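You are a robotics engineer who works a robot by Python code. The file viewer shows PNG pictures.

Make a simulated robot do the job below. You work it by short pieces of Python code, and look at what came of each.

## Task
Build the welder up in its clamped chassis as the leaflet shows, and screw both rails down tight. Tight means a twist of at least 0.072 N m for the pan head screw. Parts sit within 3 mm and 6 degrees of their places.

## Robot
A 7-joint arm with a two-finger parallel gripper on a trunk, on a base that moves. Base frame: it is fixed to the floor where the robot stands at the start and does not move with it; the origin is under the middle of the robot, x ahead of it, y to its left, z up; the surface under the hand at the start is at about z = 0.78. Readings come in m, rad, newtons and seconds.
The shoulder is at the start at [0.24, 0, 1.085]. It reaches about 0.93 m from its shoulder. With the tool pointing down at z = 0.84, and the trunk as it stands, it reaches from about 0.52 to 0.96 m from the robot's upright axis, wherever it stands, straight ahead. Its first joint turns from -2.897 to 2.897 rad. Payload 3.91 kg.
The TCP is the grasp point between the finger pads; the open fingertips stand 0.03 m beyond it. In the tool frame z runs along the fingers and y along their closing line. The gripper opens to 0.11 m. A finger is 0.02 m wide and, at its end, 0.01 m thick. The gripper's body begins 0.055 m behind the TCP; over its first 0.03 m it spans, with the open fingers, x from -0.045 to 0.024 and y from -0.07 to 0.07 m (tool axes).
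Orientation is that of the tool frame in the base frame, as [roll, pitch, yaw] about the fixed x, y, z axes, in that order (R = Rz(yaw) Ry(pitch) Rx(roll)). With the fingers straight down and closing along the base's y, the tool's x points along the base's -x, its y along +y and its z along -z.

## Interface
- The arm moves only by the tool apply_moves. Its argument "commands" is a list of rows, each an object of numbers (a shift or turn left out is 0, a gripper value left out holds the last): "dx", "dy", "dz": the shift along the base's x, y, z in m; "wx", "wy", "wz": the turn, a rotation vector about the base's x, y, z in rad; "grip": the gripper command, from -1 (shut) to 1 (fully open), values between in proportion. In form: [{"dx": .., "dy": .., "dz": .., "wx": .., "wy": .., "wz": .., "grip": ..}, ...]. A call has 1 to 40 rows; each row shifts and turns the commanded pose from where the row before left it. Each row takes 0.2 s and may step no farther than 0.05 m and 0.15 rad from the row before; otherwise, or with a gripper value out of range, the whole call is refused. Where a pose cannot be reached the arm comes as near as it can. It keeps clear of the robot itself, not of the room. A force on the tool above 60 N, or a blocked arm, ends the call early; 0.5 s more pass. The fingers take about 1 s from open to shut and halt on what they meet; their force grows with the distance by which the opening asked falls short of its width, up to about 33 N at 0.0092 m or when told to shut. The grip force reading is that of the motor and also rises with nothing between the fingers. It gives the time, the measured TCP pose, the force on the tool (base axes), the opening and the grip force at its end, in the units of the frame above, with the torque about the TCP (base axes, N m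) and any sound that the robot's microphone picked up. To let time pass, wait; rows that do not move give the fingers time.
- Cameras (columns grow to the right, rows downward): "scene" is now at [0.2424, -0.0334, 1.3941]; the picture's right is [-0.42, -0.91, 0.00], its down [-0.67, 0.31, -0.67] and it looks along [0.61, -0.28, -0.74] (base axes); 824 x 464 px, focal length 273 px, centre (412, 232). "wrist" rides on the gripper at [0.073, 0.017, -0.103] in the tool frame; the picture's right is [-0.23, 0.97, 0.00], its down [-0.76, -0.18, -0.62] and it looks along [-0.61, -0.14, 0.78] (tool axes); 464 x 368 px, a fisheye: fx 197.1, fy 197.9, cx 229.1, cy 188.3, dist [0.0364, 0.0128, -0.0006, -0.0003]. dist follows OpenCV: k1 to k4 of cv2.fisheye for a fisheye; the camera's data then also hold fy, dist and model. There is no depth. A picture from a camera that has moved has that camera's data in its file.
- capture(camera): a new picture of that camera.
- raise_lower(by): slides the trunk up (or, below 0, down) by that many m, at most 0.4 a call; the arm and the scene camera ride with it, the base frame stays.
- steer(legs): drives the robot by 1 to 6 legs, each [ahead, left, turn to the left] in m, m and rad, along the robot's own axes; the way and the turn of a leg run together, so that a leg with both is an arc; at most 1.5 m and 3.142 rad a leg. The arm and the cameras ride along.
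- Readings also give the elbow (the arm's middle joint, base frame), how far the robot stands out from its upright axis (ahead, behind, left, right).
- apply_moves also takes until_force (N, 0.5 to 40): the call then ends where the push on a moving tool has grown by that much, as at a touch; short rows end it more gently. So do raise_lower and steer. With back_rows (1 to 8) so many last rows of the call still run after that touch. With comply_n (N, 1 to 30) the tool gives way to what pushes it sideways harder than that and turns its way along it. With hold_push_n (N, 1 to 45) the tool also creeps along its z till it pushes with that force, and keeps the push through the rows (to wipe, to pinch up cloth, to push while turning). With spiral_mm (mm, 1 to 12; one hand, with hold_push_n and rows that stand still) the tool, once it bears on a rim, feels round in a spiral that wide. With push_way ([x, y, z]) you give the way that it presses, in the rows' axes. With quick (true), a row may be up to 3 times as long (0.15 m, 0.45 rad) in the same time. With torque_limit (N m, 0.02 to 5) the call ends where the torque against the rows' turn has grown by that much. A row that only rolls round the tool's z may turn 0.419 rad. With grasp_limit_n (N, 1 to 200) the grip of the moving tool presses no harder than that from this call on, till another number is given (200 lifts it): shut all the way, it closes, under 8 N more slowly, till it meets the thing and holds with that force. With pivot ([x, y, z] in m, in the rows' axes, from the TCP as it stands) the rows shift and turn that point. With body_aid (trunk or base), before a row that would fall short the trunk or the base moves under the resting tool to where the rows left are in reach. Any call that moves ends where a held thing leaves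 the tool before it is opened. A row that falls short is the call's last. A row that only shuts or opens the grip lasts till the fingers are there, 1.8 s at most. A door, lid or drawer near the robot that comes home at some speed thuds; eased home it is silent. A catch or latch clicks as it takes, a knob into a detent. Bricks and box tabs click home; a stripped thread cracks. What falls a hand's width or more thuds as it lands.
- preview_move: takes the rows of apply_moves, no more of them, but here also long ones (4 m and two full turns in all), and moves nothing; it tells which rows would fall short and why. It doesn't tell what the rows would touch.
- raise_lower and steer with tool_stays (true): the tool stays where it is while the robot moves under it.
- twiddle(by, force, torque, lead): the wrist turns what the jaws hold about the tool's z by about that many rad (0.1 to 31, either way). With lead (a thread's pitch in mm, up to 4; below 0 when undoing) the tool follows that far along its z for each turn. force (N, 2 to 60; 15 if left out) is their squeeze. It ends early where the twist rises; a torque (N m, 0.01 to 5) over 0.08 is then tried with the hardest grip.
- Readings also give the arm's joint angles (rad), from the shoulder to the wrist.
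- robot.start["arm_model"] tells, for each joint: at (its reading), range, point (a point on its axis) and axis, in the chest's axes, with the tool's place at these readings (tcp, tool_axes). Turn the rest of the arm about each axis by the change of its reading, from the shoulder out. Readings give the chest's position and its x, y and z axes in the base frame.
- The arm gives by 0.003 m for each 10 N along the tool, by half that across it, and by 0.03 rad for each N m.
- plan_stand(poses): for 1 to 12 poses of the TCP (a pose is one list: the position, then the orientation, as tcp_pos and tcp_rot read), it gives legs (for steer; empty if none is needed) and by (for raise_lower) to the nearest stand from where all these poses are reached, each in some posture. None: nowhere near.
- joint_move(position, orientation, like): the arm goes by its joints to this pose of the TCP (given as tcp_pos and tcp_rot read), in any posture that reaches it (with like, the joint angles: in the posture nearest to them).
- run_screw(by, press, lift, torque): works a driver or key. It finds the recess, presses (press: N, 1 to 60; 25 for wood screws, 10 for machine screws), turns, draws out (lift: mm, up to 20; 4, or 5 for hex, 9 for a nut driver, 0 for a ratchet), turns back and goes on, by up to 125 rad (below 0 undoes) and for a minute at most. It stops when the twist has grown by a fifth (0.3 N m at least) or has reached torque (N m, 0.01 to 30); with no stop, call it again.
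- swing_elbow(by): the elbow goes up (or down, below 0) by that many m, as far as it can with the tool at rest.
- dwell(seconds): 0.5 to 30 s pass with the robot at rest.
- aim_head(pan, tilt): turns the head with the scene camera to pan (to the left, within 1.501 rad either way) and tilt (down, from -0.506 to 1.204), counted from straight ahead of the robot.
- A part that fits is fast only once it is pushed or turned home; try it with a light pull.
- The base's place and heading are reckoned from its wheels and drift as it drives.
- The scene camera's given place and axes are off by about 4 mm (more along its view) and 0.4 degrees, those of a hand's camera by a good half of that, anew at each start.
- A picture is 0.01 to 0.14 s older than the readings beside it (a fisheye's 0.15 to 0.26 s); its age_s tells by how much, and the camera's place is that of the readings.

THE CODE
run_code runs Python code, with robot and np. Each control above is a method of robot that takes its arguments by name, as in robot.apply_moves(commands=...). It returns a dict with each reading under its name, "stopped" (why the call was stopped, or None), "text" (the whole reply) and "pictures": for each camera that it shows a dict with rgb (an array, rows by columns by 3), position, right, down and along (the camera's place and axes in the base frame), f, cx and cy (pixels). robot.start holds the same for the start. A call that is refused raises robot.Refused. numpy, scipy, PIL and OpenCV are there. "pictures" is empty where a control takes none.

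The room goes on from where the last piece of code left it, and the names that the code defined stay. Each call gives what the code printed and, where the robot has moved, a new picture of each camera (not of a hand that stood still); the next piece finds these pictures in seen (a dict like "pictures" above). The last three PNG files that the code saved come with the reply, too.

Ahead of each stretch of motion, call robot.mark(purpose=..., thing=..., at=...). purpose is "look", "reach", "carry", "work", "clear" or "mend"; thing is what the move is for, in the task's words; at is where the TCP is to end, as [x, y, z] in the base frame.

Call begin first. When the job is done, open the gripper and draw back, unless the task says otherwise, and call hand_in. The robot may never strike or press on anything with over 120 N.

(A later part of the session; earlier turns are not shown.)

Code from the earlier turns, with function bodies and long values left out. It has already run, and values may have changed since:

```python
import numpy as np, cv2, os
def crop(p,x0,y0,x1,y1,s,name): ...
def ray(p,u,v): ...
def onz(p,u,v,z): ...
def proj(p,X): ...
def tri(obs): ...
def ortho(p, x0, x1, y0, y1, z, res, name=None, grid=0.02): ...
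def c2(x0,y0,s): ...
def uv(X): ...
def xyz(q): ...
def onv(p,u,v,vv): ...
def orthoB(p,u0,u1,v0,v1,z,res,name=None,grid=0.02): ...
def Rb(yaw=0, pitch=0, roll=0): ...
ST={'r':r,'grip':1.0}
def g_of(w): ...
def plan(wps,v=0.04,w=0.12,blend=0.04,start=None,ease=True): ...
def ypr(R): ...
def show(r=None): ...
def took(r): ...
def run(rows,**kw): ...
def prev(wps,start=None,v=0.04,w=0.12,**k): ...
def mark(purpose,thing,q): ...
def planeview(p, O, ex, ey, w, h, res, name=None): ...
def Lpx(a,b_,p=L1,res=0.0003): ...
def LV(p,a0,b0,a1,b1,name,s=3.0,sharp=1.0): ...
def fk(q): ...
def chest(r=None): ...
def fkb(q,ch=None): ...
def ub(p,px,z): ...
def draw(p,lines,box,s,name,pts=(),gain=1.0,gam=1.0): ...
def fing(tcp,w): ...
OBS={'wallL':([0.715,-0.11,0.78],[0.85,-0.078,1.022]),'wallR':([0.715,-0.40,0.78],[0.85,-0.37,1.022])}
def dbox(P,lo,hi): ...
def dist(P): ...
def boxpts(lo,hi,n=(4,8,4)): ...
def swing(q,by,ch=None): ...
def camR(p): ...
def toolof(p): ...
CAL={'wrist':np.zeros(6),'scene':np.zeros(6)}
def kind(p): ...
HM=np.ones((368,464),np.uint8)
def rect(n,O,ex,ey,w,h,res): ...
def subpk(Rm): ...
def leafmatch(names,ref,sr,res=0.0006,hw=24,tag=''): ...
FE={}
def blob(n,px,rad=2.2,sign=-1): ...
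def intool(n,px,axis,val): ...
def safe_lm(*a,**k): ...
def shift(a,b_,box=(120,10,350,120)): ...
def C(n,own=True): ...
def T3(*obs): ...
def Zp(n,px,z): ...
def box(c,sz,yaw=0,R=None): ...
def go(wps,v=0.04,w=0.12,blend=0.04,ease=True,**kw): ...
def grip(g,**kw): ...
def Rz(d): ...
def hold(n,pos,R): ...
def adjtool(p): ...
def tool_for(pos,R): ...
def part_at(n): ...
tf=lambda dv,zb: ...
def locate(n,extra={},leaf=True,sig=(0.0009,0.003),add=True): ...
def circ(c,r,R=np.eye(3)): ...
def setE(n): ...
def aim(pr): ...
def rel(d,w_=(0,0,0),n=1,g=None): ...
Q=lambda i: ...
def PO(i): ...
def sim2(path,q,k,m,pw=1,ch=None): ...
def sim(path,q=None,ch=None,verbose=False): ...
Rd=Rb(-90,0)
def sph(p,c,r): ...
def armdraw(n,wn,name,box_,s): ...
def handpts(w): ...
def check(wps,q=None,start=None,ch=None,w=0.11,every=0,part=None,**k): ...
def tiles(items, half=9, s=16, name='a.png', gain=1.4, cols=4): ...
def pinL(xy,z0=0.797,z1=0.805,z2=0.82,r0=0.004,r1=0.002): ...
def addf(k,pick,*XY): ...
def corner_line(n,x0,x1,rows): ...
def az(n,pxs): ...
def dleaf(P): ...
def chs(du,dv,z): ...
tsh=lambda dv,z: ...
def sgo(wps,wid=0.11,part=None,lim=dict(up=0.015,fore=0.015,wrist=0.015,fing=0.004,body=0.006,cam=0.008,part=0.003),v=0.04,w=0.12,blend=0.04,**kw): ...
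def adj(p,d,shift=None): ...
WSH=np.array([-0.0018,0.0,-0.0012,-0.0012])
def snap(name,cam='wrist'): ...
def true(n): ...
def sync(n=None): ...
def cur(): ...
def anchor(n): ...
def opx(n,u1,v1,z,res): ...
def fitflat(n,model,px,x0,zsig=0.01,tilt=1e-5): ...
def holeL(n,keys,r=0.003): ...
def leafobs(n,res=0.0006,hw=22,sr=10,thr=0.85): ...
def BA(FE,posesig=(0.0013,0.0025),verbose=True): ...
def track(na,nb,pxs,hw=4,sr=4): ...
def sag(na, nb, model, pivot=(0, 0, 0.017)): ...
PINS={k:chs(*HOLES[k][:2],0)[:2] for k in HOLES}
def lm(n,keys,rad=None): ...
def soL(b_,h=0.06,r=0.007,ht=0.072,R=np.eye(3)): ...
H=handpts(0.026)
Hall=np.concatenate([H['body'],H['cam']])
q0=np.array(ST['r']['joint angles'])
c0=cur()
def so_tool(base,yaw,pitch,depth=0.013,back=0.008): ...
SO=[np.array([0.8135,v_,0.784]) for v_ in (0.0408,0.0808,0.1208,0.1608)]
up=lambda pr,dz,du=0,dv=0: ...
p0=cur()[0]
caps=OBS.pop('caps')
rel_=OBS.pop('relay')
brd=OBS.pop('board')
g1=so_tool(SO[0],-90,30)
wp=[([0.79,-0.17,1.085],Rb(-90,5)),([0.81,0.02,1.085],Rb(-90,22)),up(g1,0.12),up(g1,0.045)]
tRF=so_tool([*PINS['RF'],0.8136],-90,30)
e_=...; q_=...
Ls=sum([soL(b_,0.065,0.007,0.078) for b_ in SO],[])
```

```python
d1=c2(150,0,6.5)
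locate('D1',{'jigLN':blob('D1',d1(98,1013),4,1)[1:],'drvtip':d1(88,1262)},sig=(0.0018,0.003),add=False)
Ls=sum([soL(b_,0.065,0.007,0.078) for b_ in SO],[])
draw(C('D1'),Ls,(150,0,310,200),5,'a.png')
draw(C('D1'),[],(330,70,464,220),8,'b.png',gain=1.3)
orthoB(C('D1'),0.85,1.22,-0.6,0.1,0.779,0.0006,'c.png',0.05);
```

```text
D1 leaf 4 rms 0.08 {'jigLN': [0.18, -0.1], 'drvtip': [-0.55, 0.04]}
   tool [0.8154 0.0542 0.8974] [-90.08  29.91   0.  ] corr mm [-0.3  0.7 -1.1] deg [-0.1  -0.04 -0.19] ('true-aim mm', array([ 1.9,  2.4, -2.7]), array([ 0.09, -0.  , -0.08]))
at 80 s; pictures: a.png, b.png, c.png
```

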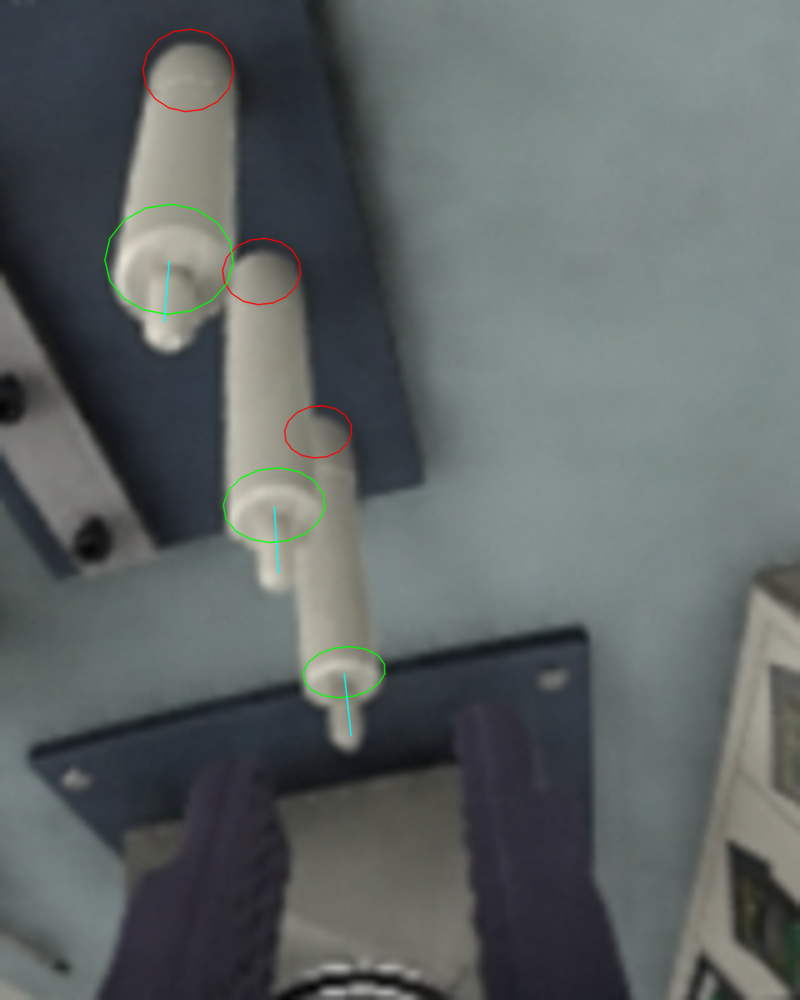

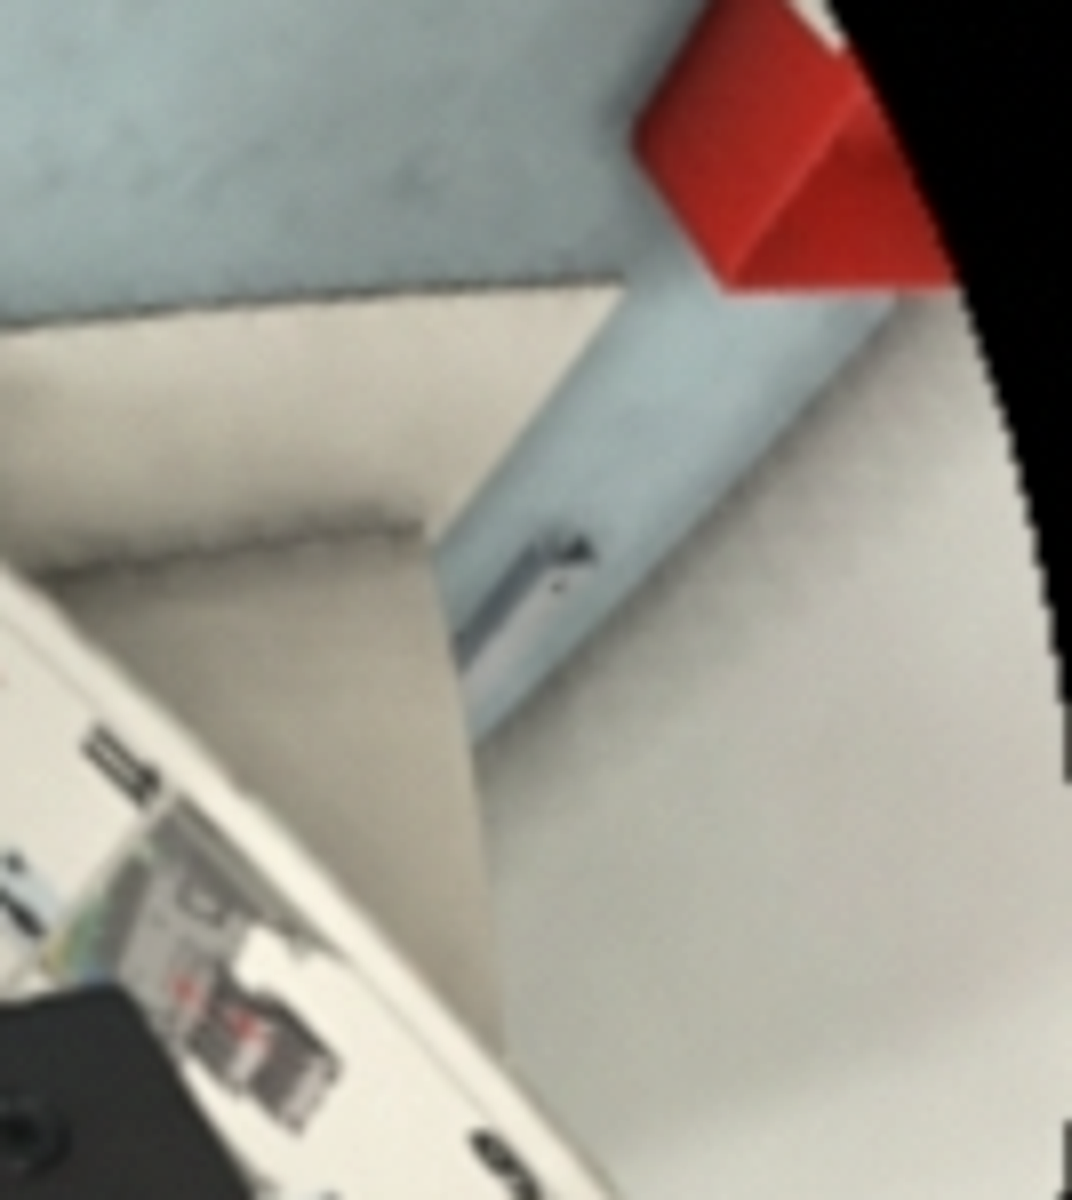

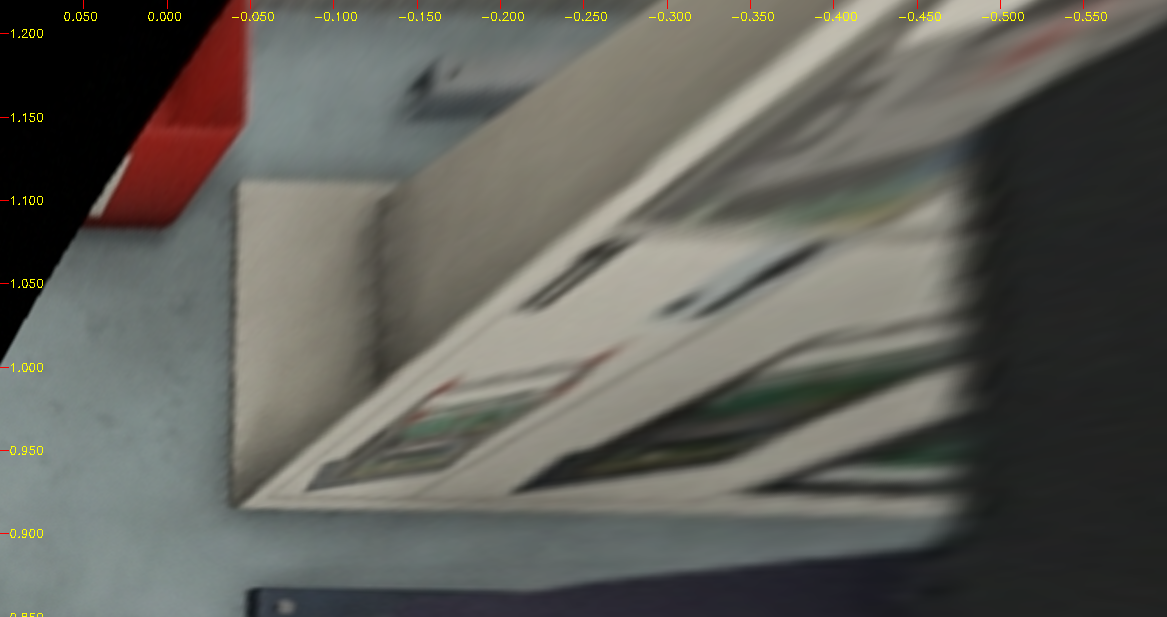

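```python
s1=c2(150,295,13); f5=c2(200,0,16)
FE['so1']=[('D1',*d1(443,888)),('S1',*s1(1022,173)),('F5',*f5(450,315))]; FE['so1t']=[('D1',*d1(448,958)),('S1',*s1(987,144)),('F5',*f5(438,232))]
FE['so2']=[('D1',*d1(360,675)),('S1',*s1(750,270))]; FE['so2t']=[('D1',*d1(357,750)),('S1',*s1(707,237))]
FE['so3']=[('D1',*d1(228,358)),('S1',*s1(465,368))]; FE['so3t']=[('D1',*d1(218,432)),('S1',*s1(414,340))]
FE['jigLN'].append(blob('D1',d1(98,1013),4,1)); FE['drvtip'].append(('D1',*d1(88,1262)))
FE['jigLF']=[blob('D1',d1(718,883),4,1),blob('P1',proj(C('P1'),xyz([0.858,-0.057,0.787])),3,1)] if False else [blob('D1',d1(718,883),4,1),blob('F7',proj(C('F7'),xyz([0.858,-0.057,0.787])),3,1)]
del FE['jigLF']
for k,px in leafobs('D1').items(): FE[k].append(('D1',*px))
PX=BA(FE,verbose=False)
for k in ('so1','so1t','so2','so2t','so3','so3t','jigLN'): print(k,PX[k],[np.round(proj(C(n),xyz(PX[k]))-[a,b_],1).tolist() for n,a,b_ in FE[k]])
print(true('D1')[0],ypr(true('D1')[1]),ST['cmd'][0],CAL['wrist']*1000)
```

```text
so1 [0.8122 0.0392 0.8502] [[0.0, 0.0], [0.1, 0.2], [0.1, -0.1]]
so1t [0.8121 0.0396 0.8616] [[0.2, -0.0], [-0.1, 0.0], [-0.3, 0.1]]
so2 [0.813  0.0792 0.8504] [[-0.0, -0.0], [0.0, -0.2]]
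so2t [0.8124 0.0797 0.8619] [[0.1, 0.0], [-0.0, 0.2]]
so3 [0.8134 0.1193 0.8506] [[-0.0, -0.0], [0.0, -0.1]]
so3t [0.8131 0.1196 0.8627] [[-0.1, -0.0], [0.1, -0.3]]
jigLN [ 0.7086 -0.0563  0.7875] [[0.1, -0.1], [0.0, 0.1], [0.1, 0.0]]
[0.8152 0.054  0.8976] [-89.9975  29.8343  -0.0528] [0.8135 0.0518 0.9001] [ 3.564   0.4034 -5.343  -1.5132  2.3012 -0.4307]
at 80 s; pictures: none, as the robot has not moved
```

```python
SO=[np.array([0.8122+0.0005*i,0.0394+0.04*i,0.7854]) for i in range(4)]
anchor('D1'); g1=so_tool(SO[0],-90,30)
mark("reach","spacer",g1[0])
go([up(g1,0.02)+(g_of(0.026),),g1],v=0.02)
grip(-1,grasp_limit_n=22)
D2=sync('D2')
def ptlm(n,keys,hw=0): return {k:None for k in keys}
locate('D2',{'jigLN':blob('D2',proj(C('D2'),xyz(PX['jigLN'])),4.5,1)[1:]},sig=(0.0015,0.003),add=False)
draw(C('D2'),sum([soL(b_,0.065,0.007,0.078) for b_ in SO[:3]],[]),(160,0,300,215),5.8,'a.png');
```

```text
t 81.5 tcp [0.8099 0.0479 0.8558] ypr [-90.11  30.31   0.15] F [ 0.1 -0.5  0.1] T [0.01 0.01 0.  ] w 0.0267 ff 0.1 stop None
   q [0.096, 1.663, -2.0, 1.642, -1.527, 1.665, -0.042] elbow [ 0.7604 -0.1743  1.1838] trunk [-0.679, 0.003]
   >> joints allow a turn about the tool's z of: [2.967, -2.967]
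   >> stops so far: 1
   reading - aim mm [-2.3 -2.5 -0.7] deg [-0.31 -0.13 -0.04]
t 82.8 tcp [0.81   0.0478 0.8559] ypr [-90.11  30.31   0.21] F [-0.6  0.3 -0.6] T [-0.02  0.01  0.  ] w 0.0118 ff 20.0 stop None
   q [0.098, 1.665, -2.0, 1.642, -1.527, 1.665, -0.042] elbow [ 0.7604 -0.1743  1.1838] trunk [-0.679, 0.003]
   >> mean force: [0.14, -0.21, 0.24]
   >> joints allow a turn about the tool's z of: [2.967, -2.967]
   >> stops so far: 1
D2 leaf 0 rms 0.00 {'jigLN': [0.07, -0.05]}
   tool [0.8138 0.0472 0.855 ] [-90.08  30.31   0.23] corr mm [ 0.7 -0.4 -2.5] deg [ 0.05 -0.08  0.04] ('true-aim mm', array([ 1.6, -3.2, -1.5]), array([-0.31, -0.2 ,  0.03]))
at 83 s; pictures: scene, wrist, a.png
```

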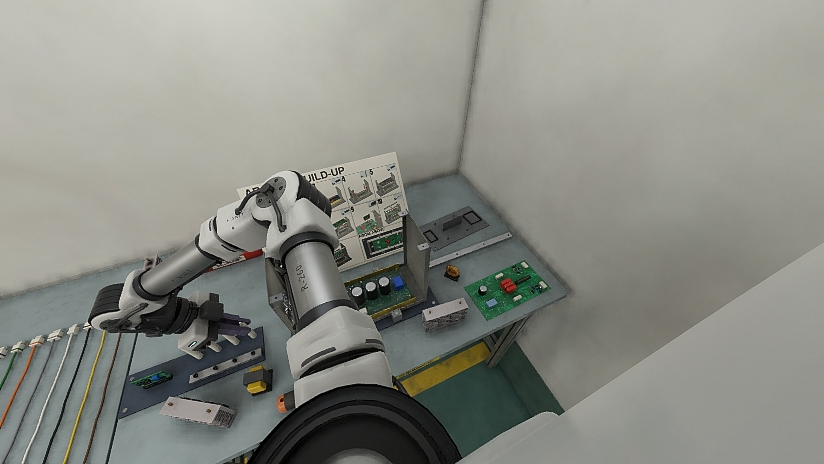

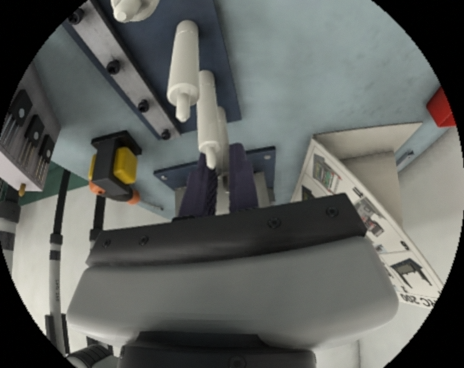

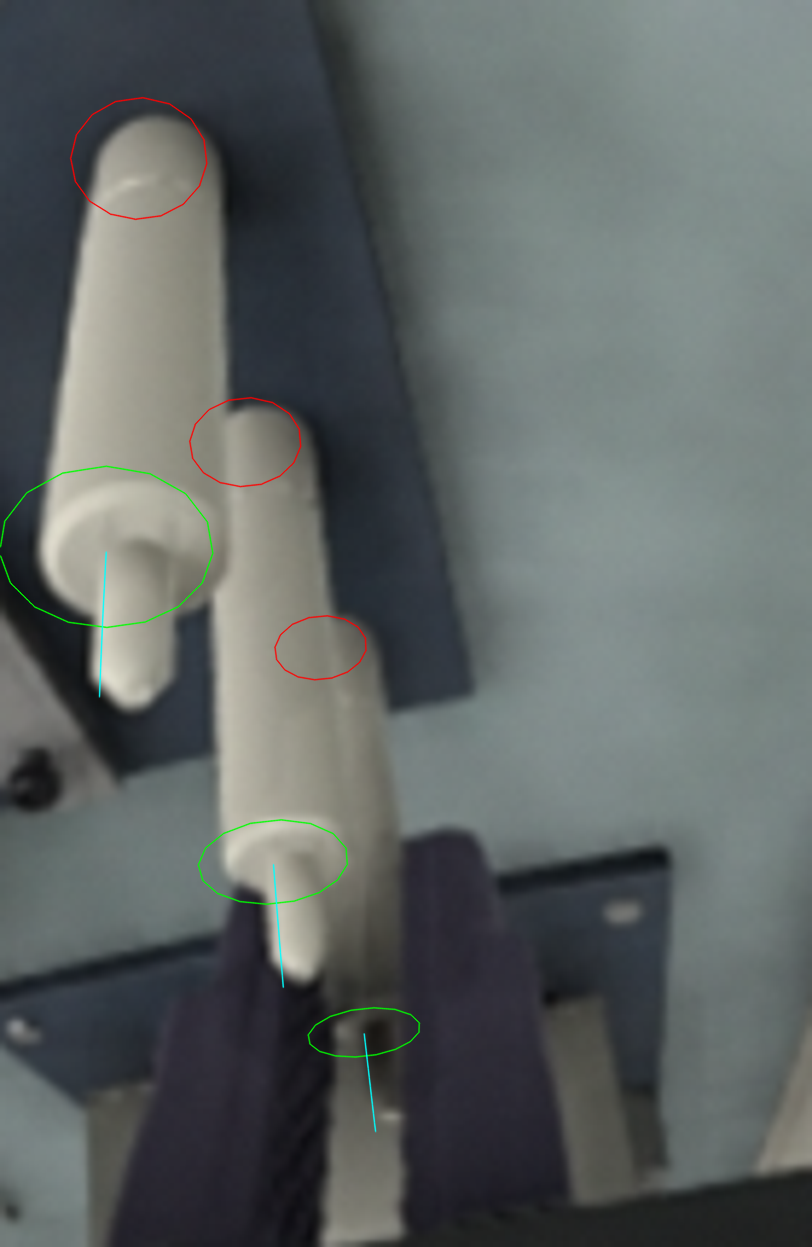

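```python
d2=c2(160,0,5.8)
locate('D2',{'jigLN':blob('D2',d2(22,1030),4,1)[1:],'so3':d2(136,550),'so3t':d2(133,682),'so2':d2(291,858),'so2t':d2(297,962)},sig=(0.002,0.002),add=False)
def soL(b_,h=0.065,r=0.006,ht=0.078,R=np.eye(3)): return [circ(b_,r,R),(circ(b_+R@[0,0,h],r,R),(0,255,0)),([b_+R@[0,0,h],b_+R@[0,0,ht]],(0,255,255))]
draw(C('D2'),sum([soL(b_) for b_ in SO[:3]],[]),(170,60,270,210),8,'a.png',gain=1.4)
print(hold('D2',SO[0],np.eye(3)))
def sync(n=None):
    n=n or '_'; p=snap(n); tp,tR=true(n); rd=uv(np.array(ST['r']['tcp_pos']))+WSH[[0,1,3]]
    f_=(tp+rd)/2 if ST['cmd'] is None else 0.25*(tp+rd)+0.5*ST['cmd'][0]
    p['position']=p['position']+xyz(f_-tp); ST['pose']=true(n); ST['pose_r']=ST['r']['time']; return p
```

```text
D2 leaf 0 rms 0.00 {'jigLN': [0.25, 0.15], 'so3': [0.15, 0.12], 'so3t': [-0.92, -0.16], 'so2': [0.6, -0.06], 'so2t': [-0.16, 0.06]}
   tool [0.8124 0.0485 0.8564] [-90.04  30.45   0.16] corr mm [-0.7  1.  -1.1] deg [-0.09 -0.02  0.04] ('true-aim mm', array([ 0.2, -1.9, -0.1]), array([-0.45, -0.14,  0.04]))
(array([ 0.0281, -0.0004,  0.0658]), array([[ 0.0006,  0.8621, -0.5068],
       [ 1.    ,  0.0007,  0.0024],
       [ 0.0024, -0.5068, -0.8621]]))
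at 83 s; pictures: a.png
```

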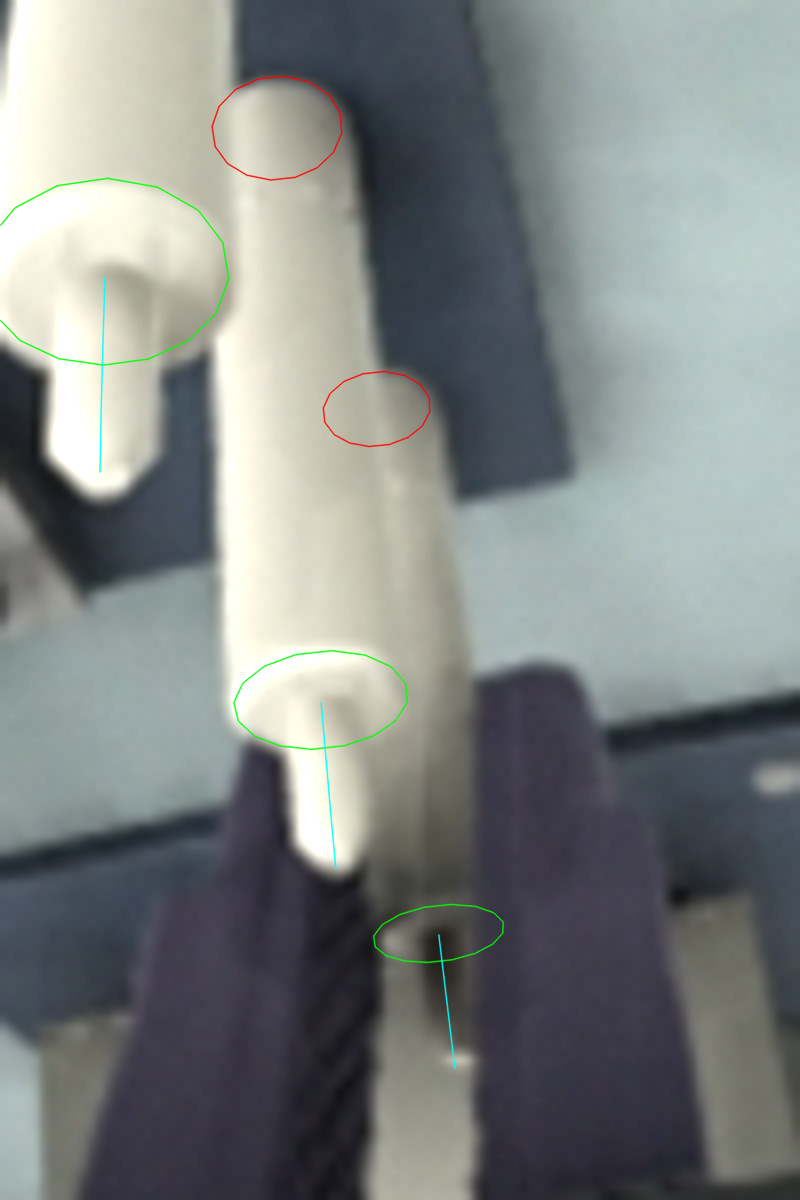

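```python
anchor('D2')
sop=np.r_[boxpts([-.006,-.006,0],[.006,.006,0.078],(2,2,10))]
def tso(k,z,du=0,dv=0,yaw=0): return tool_for([PINS[k][0]+du,PINS[k][1]+dv,z],Rz(yaw))
p0,R_=ST['cmd']
wp=[(p0+[0,0,0.05],R_),([0.81,0.03,1.10],R_),([0.81,-0.02,1.13],R_),([0.82,-0.20,1.13],R_),tso('RF',0.90,0,0.025),tso('RF',0.84)]
mark("carry","spacer",tso('RF',0.8136)[0])
sgo(wp,wid=0.012,part=sop,blend=0.03)
D3=sync('D3'); locate('D3',add=False); pp,pR=part_at('D3'); print(pp,PINS['RF'])
pinv=lambda k:[([[*PINS[k],0.8136],[*PINS[k],0.8265]],(255,255,0)),(circ([*PINS[k],0.8136],0.003),(255,255,0))]
draw(C('D3'),soL(pp,R=pR)+pinv('RF')+pinv('RN'),(130,40,300,210),8,'a.png',gain=1.6,pts=[PX['tipRF'],PX['tipRN'],PX['jigRN']]);
```

```text
rows 21 min {'up': 0.125, 'fore': 0.074, 'wrist': 0.099, 'fing': 0.015, 'body': 0.028, 'cam': 0.05, 'part': 0.016} maxerr 0.0000 qend [ 1.12  1.77 -1.91  2.04 -1.87  1.6  -0.62] el [ 0.589 -0.479  1.224]
t 87.4 tcp [ 0.8245 -0.3467  0.9092] ypr [-90.11  30.31   0.21] F [ 0.1 -0.2 -0.7] T [ 0.02  0.04 -0.02] w 0.0117 ff 20.4 stop None
   q [1.117, 1.777, -1.916, 2.035, -1.861, 1.595, -0.62] elbow [ 0.5872 -0.4766  1.2263] trunk [-0.679, 0.003]
   >> joints allow a turn about the tool's z of: [3.84, -2.443]
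   >> stops so far: 1
   reading - aim mm [-1.6 -0.8 -1.8] deg [ 0.14 -0.04 -0.05]
D3 leaf 16 rms 0.12 {}
   tool [ 0.8255 -0.3444  0.9117] [-90.14  30.34   0.36] corr mm [-1.8  1.6 -0. ] deg [ 0.01 -0.1  -0.1 ] ('true-aim mm', array([-0.6,  1.5,  0.7]), array([ 0.11, -0.18,  0.  ]))
[ 0.8256 -0.3534  0.8407] [ 0.826  -0.3551]
at 87 s; pictures: scene, wrist, a.png
```

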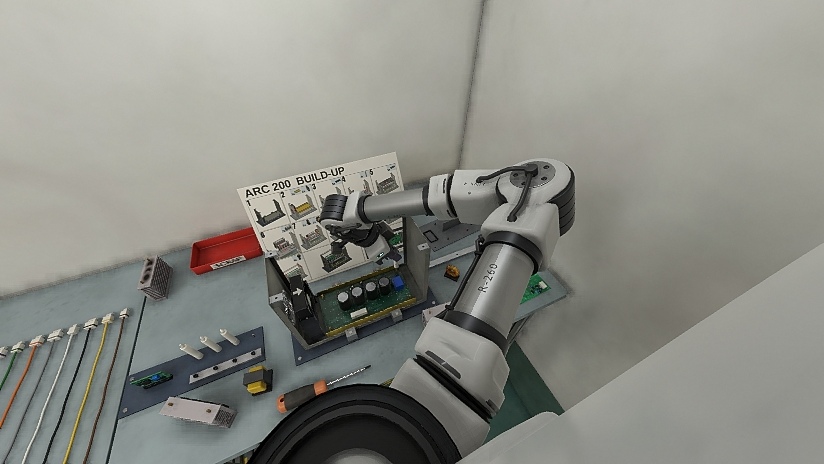

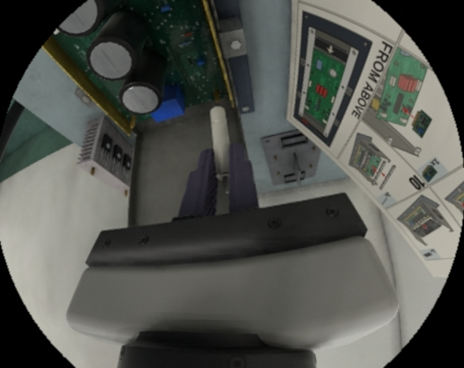

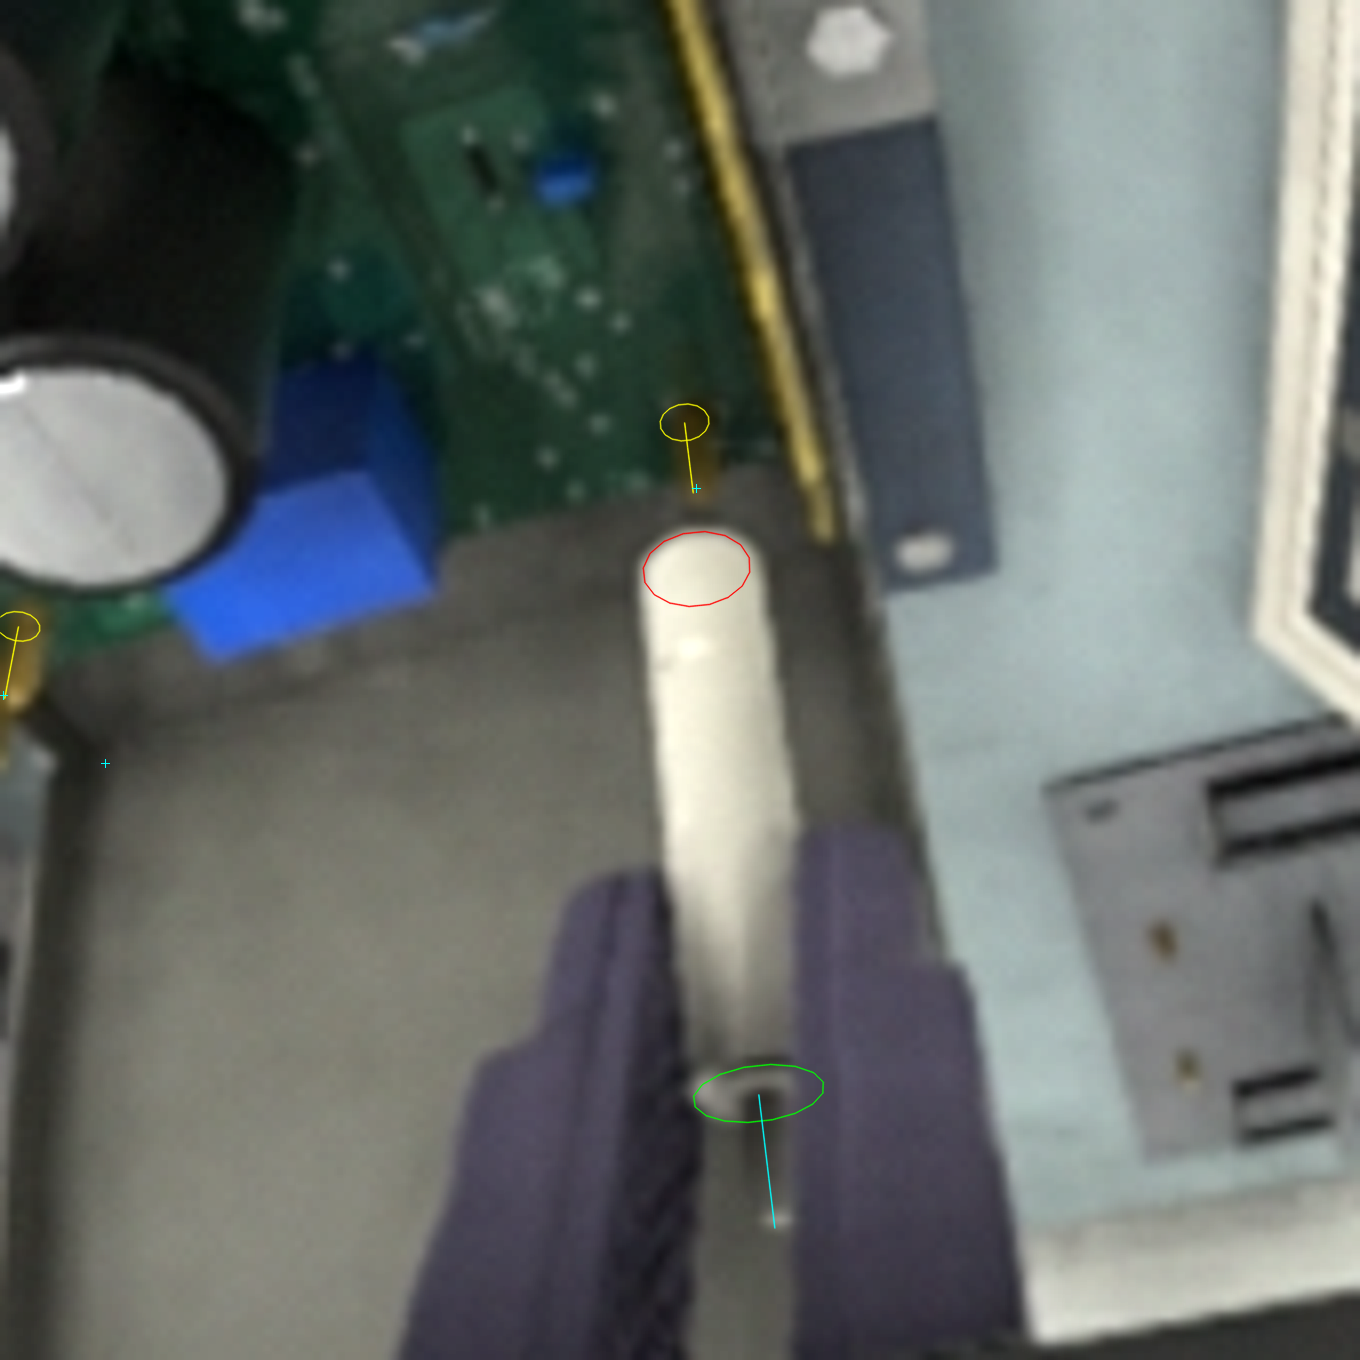

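```python
d3=c2(130,40,8)
PX['footRF']=np.array([*PINS['RF'],0.8136]); PX['footRN']=np.array([*PINS['RN'],0.8136])
locate('D3',{'footRF':d3(693,422),'tipRF':d3(699,493),'tipRN':d3(14,697)},sig=(0.0015,0.002),add=False)
def setbase(n,px):
    # move the held spacer's foot sideways (tool y) to the seen column
    hp,hR=ST['held']; tp,tR=true(n); f_=lambda y:proj(C(n),xyz(tp+tR@(hp+[0,y,0])))[0]-px[0]
    y=-f_(0)*0.001/(f_(0.001)-f_(0)); ST['held']=(hp+[0,y,0],hR); print('foot y %.2f mm'%(y*1000))
setbase('D3',d3(702,568)); print(part_at('D3')[0],PINS['RF']); anchor('D3')
mark("carry","spacer",tso('RF',0.8136)[0])
go([tso('RF',0.834),tso('RF',0.808)],v=0.004,blend=0.001,ease=False,until_force=4)
D4=sync('D4'); locate('D4',add=False); pp,pR=part_at('D4'); print(pp)
draw(C('D4'),soL(pp,R=pR)+pinv('RF')+pinv('RN'),(170,70,270,200),8,'a.png',gain=1.6);
```

```text
D3 leaf 16 rms 0.11 {'footRF': [-0.58, 0.17], 'tipRF': [0.13, -0.46], 'tipRN': [-0.54, -0.23]}
   tool [ 0.8253 -0.3439  0.9121] [-90.2   30.31   0.27] corr mm [-2.   2.1  0.4] deg [ 0.04 -0.02 -0.21] ('true-aim mm', array([-0.8,  2. ,  1.2]), array([ 0.13, -0.1 , -0.11]))
foot y 0.60 mm
[ 0.8259 -0.3529  0.8411] [ 0.826  -0.3551]
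t 88.9 tcp [ 0.8246 -0.3482  0.9   ] ypr [-90.11  30.31   0.21] F [0.7 0.5 0.4] T [0.03 0.03 0.01] w 0.0117 ff 20.2 stop stopped in row 5: the force on the tool changed by as much as was asked; the commanded pose now lies on the row's line, as far along as the tool got
   q [1.117, 1.765, -1.937, 2.03, -1.88, 1.581, -0.618] elbow [ 0.5912 -0.4779  1.2221] trunk [-0.68, 0.002]
   >> joints allow a turn about the tool's z of: [3.84, -2.443]
   >> stops so far: 1
   >> stopped in row 5: the force on the tool changed by as much as was asked; the commanded pose now lies on the row's line, as far along as the tool got
D4 leaf 16 rms 0.12 {}
   tool [ 0.8254 -0.3482  0.9004] [-90.1   30.35   0.08] corr mm [-1.1 -0.5 -1.1] deg [ 0.04  0.02 -0.06] 
[ 0.8257 -0.3572  0.8294]
at 89 s; pictures: scene, wrist, a.png
```

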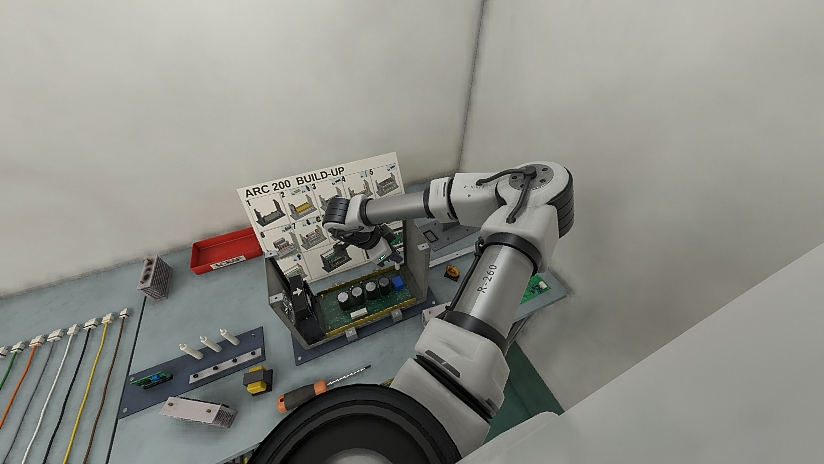

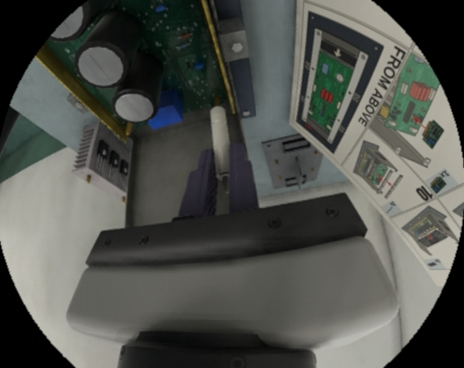

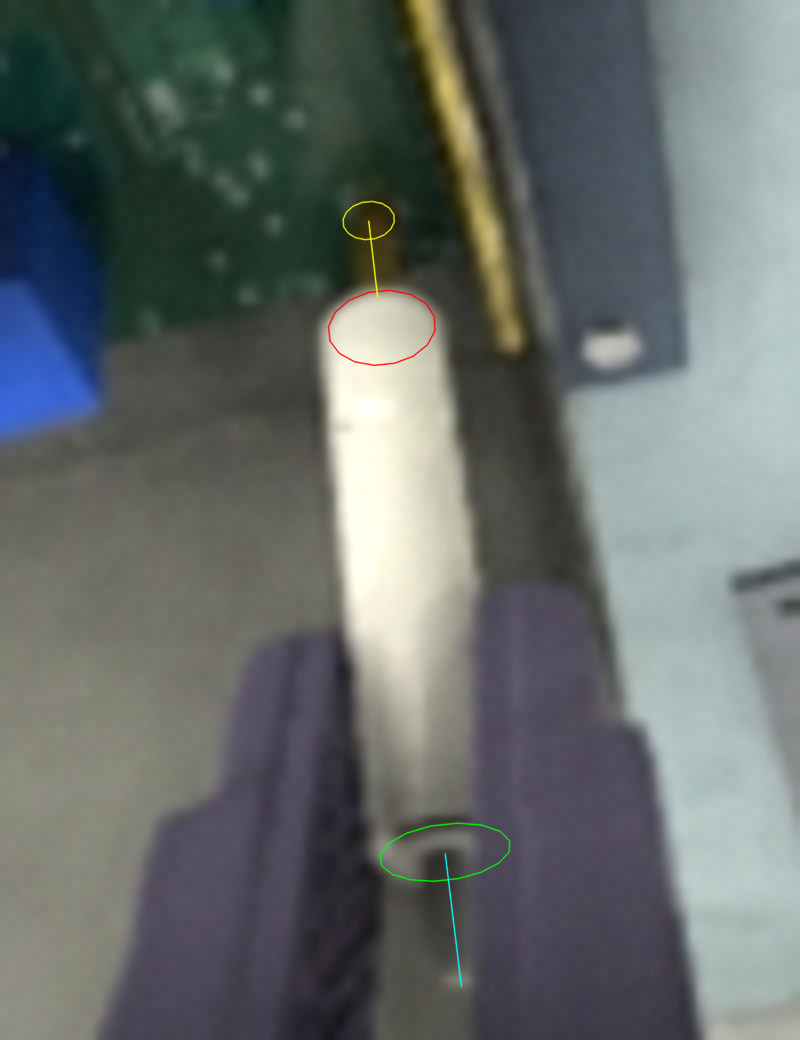

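```python
BRF=chs(0.0745,-0.0585,0.817); JRF=np.array([0.853,-0.4155,0.787])
items=[(n,BRF,[]) for n in ('F6','F7','P1','B9','K5','D3','D4','S1')]+[(n,JRF,[]) for n in ('F6','P1','K5','D3','D4','B4','B1','S5')]
pk2=tiles(items,half=14,s=12,cols=4,gain=1.3)
CAPS=[chs(0,dv,0.8586) for dv in (0.0535,0.0172,-0.0192,-0.0555)]
items=[(n,c_,[circ(c_,0.013)]) for n in ('K5','D3','D4') for c_ in CAPS]
pk3=tiles(items,half=30,s=5.6,cols=4,gain=1.1,name='b.png')
```

```text
at 89 s; pictures: a.png, b.png
```

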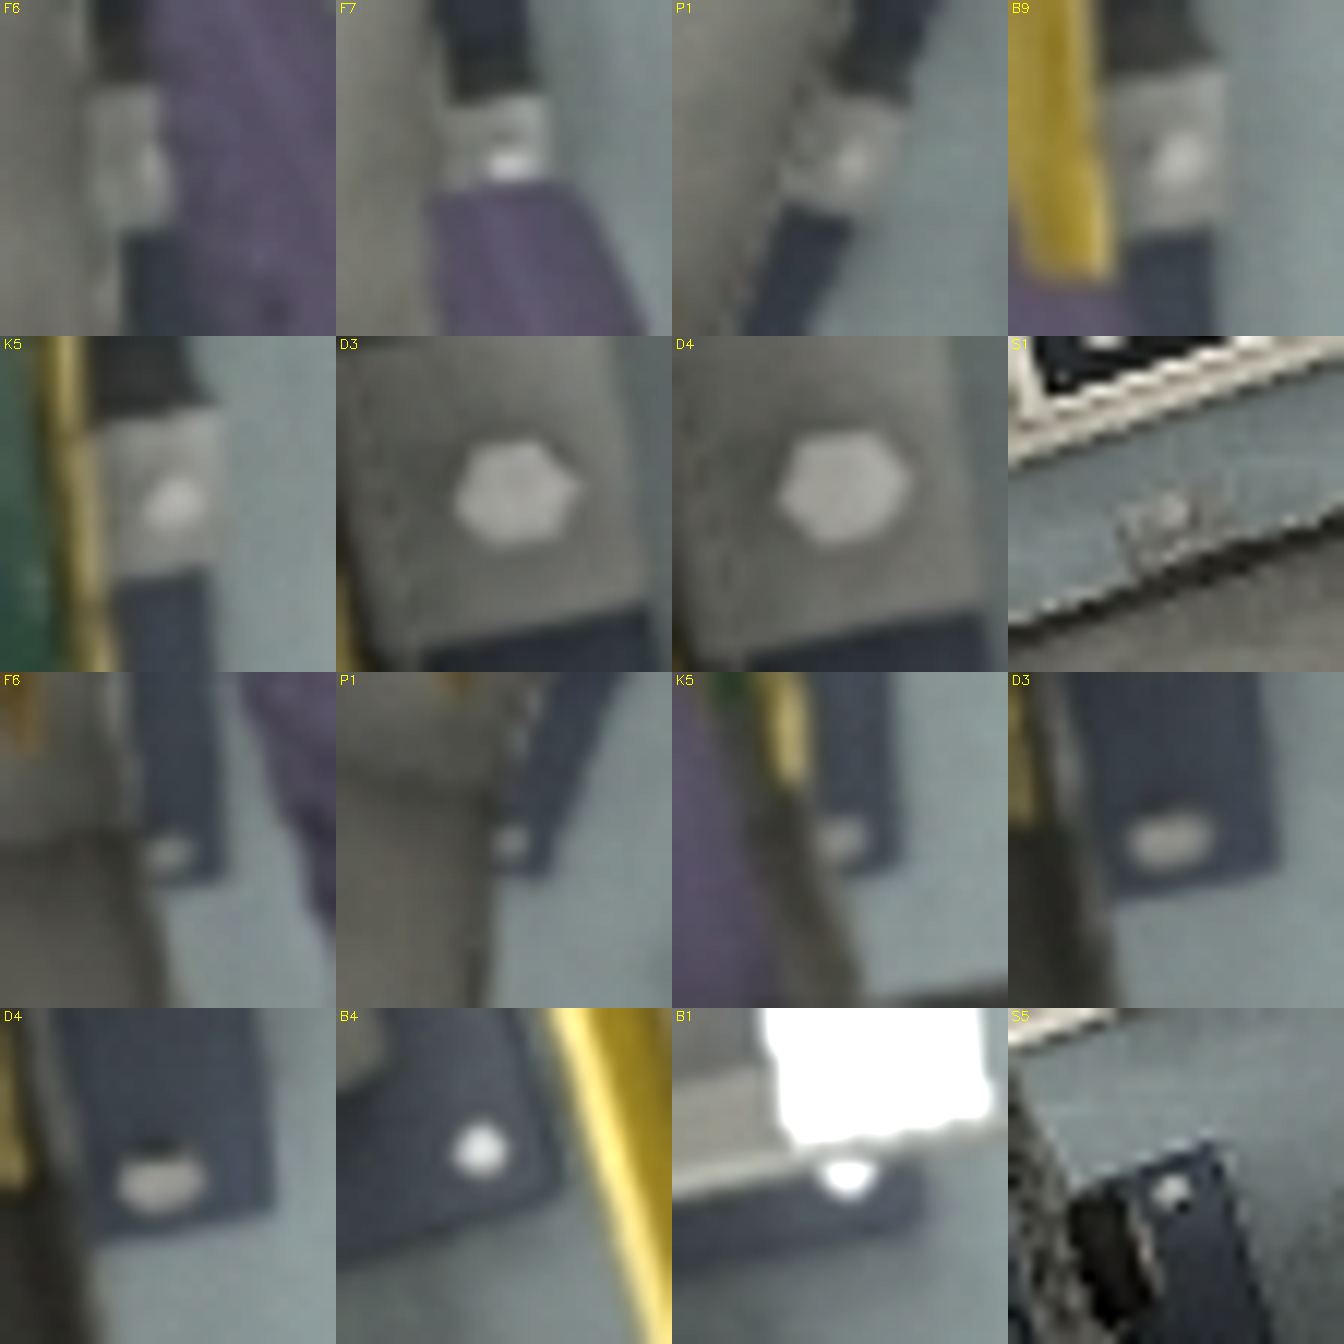

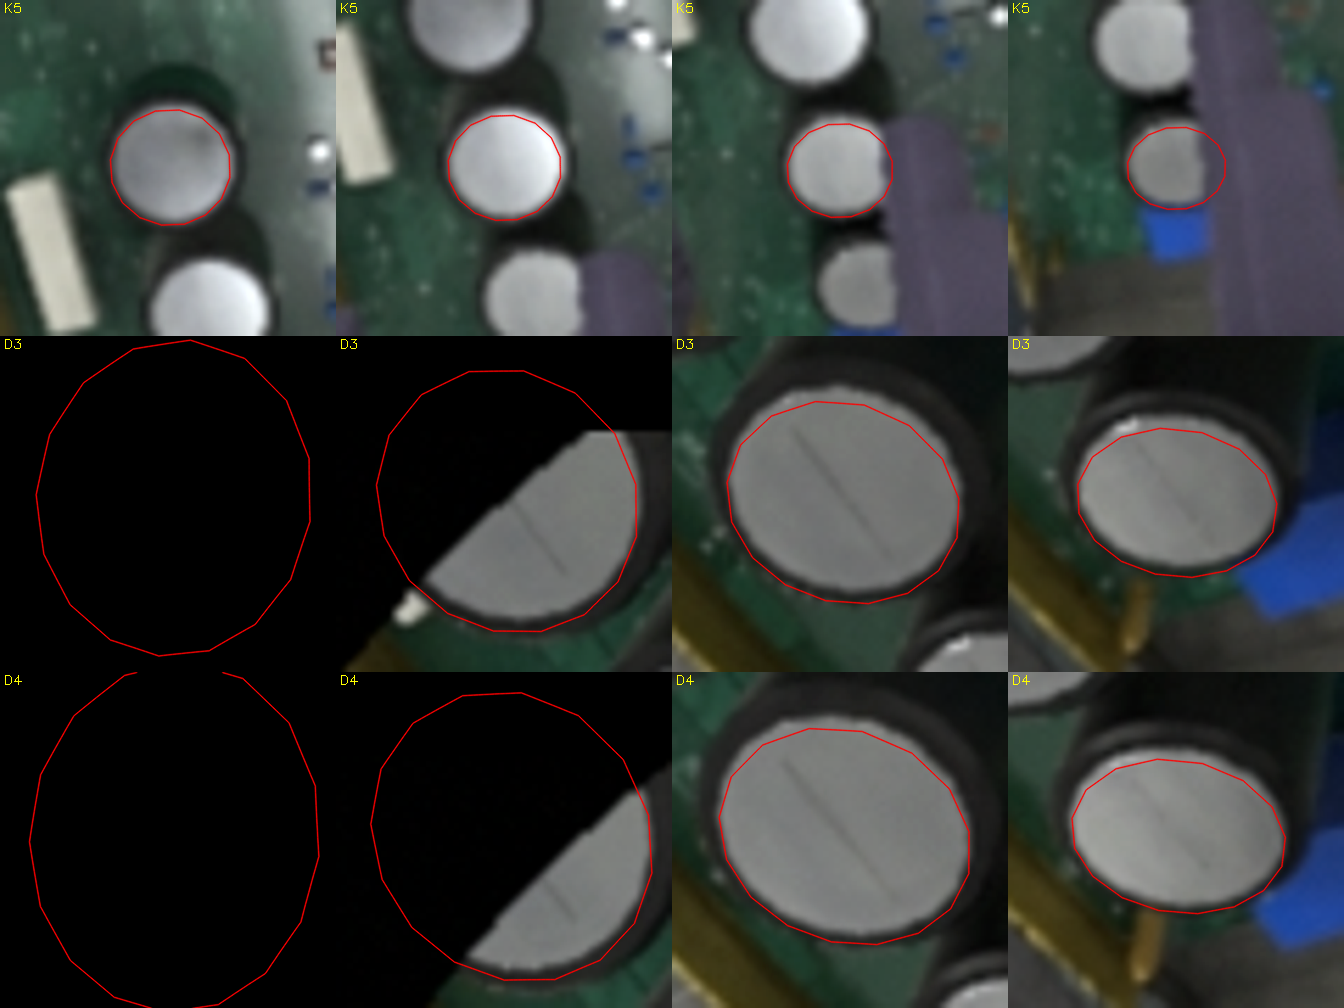

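```python
addf('boltRF',pk2,(849,160),(1177,160),(175,502),(515,494),(843,488))
addf('jigRF',pk2,(170,851),(511,843),(1170,842),(161,1184))
for i,offs in ((2,dict(K5=(1,-4),D3=(0,-12),D4=(0,-10))),(3,dict(K5=(0,-5),D3=(0,-11),D4=(0,-10)))):
    FE['cap%d'%i]=[(n,*(proj(C(n),xyz(CAPS[i]))+np.array(o_)/5.6)) for n,o_ in offs.items()]
for n in ('D3','D4'):
    for k,px in leafobs(n).items(): FE[k].append((n,*px))
FE['tipRF'].append(('D3',*d3(699,493))); FE['tipRN'].append(('D3',*d3(14,697)))
d4=c2(170,70,8); FE['footRF']=[('D3',*d3(693,422)),('D4',*d4(374,222))]; del FE['footRF']
hc=[true('D3')]
PX=BA(FE,verbose=False)
for k in ('boltRF','jigRF','cap2','cap3','tipRF','baseRF','tipRN','baseRN','tipLN','tipLF'): print(k,PX[k],[(n,np.round(proj(C(n),xyz(PX[k]))-[a,b_],1).tolist()) for n,a,b_ in FE[k]])
for n in ('D3','D4'): print(n,true(n)[0],ypr(true(n)[1]),part_at(n)[0])
print(CAL['wrist']*1000)
print(Zp('D3',d3(693,422),0.8136),Zp('D4',d4(374,222),0.8136))
```

```text
boltRF [ 0.8539 -0.3103  0.8113] [('P1', [0.0, 0.2]), ('B9', [0.2, 0.0]), ('K5', [-0.2, 0.1]), ('D3', [-0.0, -0.0]), ('D4', [0.0, -0.1])]
jigRF [ 0.8514 -0.4155  0.7869] [('F6', [0.0, 0.1]), ('P1', [-0.2, -0.3]), ('D3', [-0.1, 0.0]), ('D4', [0.3, -0.0])]
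cap2 [ 0.7796 -0.2679  0.8576] [('K5', [-0.0, -0.1]), ('D3', [0.1, 0.1]), ('D4', [-0.0, -0.0])]
cap3 [ 0.779  -0.3045  0.8569] [('K5', [-0.0, 0.0]), ('D3', [0.0, -0.0]), ('D4', [-0.0, 0.0])]
tipRF [ 0.826  -0.3554  0.8262] [('F6', [0.1, 0.3]), ('F7', [-0.1, 0.0]), ('P1', [0.0, 0.1]), ('S1', [-0.2, 0.3]), ('D3', [0.0, -0.1])]
baseRF [ 0.8263 -0.3552  0.7993] [('F6', [0.1, 0.0]), ('F7', [-0.1, 0.0]), ('P1', [0.1, -0.1]), ('S1', [0.0, -0.0])]
tipRN [ 0.7315 -0.3545  0.8261] [('F6', [0.1, -0.0]), ('F7', [0.2, 0.3]), ('P1', [-0.0, 0.2]), ('S1', [-0.0, 0.1]), ('D3', [-0.2, -0.1])]
baseRN [ 0.7313 -0.3547  0.7993] [('F6', [0.1, -0.2]), ('F7', [0.0, 0.1]), ('P1', [0.0, -0.1]), ('S1', [0.1, -0.2]), ('B9', [-0.3, 0.1])]
tipLN [ 0.7332 -0.1439  0.8279] [('F6', [0.2, -0.1]), ('S1', [0.1, -0.0]), ('B9', [-0.2, 0.0]), ('B6', [0.0, -0.0])]
tipLF [ 0.8268 -0.1438  0.8293] [('F6', [0.0, -0.0]), ('P1', [-0.0, 0.5]), ('S1', [-0.3, 0.2])]
D3 [ 0.8251 -0.3442  0.9119] [-90.1713  30.3279   0.2696] [ 0.8256 -0.3532  0.8409]
D4 [ 0.8251 -0.3484  0.9   ] [-90.1365  30.36     0.1579] [ 0.8255 -0.3574  0.829 ]
[ 3.6918  0.4809 -5.585  -1.4132  1.3429 -0.2066]
[ 0.8264 -0.3551  0.8136] [ 0.8264 -0.3552  0.8136]
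at 89 s; pictures: none, as the robot has not moved
```

```python
PINS['RF']=np.array([0.8263,-0.3552]); PINS['RN']=np.array([0.7314,-0.3546])
anchor('D4')
mark("mend","spacer",tso('RF',0.8136)[0])
go([tso('RF',0.830),tso('RF',0.808)],v=0.003,blend=0.0005,ease=False,until_force=4)
D5=sync('D5')
def lm(n,keys):
    out={}
    for k in keys:
        px=proj(C(n),xyz(PX[k])); d=np.linalg.norm(xyz(PX[k])-C(n)['position'])
        if not(8<px[0]<456 and 8<px[1]<230) or HM[int(px[1])-6:int(px[1])+7,int(px[0])-6:int(px[0])+7].min()==0 and not 150<px[0]<300: continue
        out[k]=blob(n,px,max(3,(0.0085 if k.startswith('bolt') else 0.007)/d*197),1)[1:]
    return out
locate('D5',lm('D5',['boltRF','jigRF']),sig=(0.0015,0.002),add=False); pp,pR=part_at('D5'); print(pp)
draw(C('D5'),soL(pp,R=pR)+pinv('RF')+pinv('RN'),(170,70,270,200),8,'a.png',gain=1.6);
```

```text
t 91.1 tcp [ 0.8251 -0.3453  0.8861] ypr [-89.6   30.37   0.09] F [ 1.2  1.4 -1.4] T [ 0.04 -0.02  0.  ] w 0.0117 ff 19.7 stop stopped in row 8: the force on the tool changed by as much as was asked; the commanded pose now lies on the row's line, as far along as the tool got
   q [1.101, 1.745, -1.963, 2.023, -1.902, 1.567, -0.607] elbow [ 0.594  -0.4766  1.2138] trunk [-0.68, 0.002]
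   >> joints allow a turn about the tool's z of: [3.84, -2.443]
   >> heard: snap
   >> stops so far: 1
   >> stopped in row 8: the force on the tool changed by as much as was asked; the commanded pose now lies on the row's line, as far along as the tool got
D5 leaf 16 rms 0.14 {'boltRF': [-0.16, -0.45], 'jigRF': [-0.83, -3.3]}
   tool [ 0.8256 -0.3443  0.8865] [-89.64  30.16   0.14] corr mm [-1.7  1.2 -1.3] deg [ 0.12  0.04 -0.11] 
[ 0.826  -0.3531  0.8155]
at 91 s; pictures: scene, wrist, a.png
```

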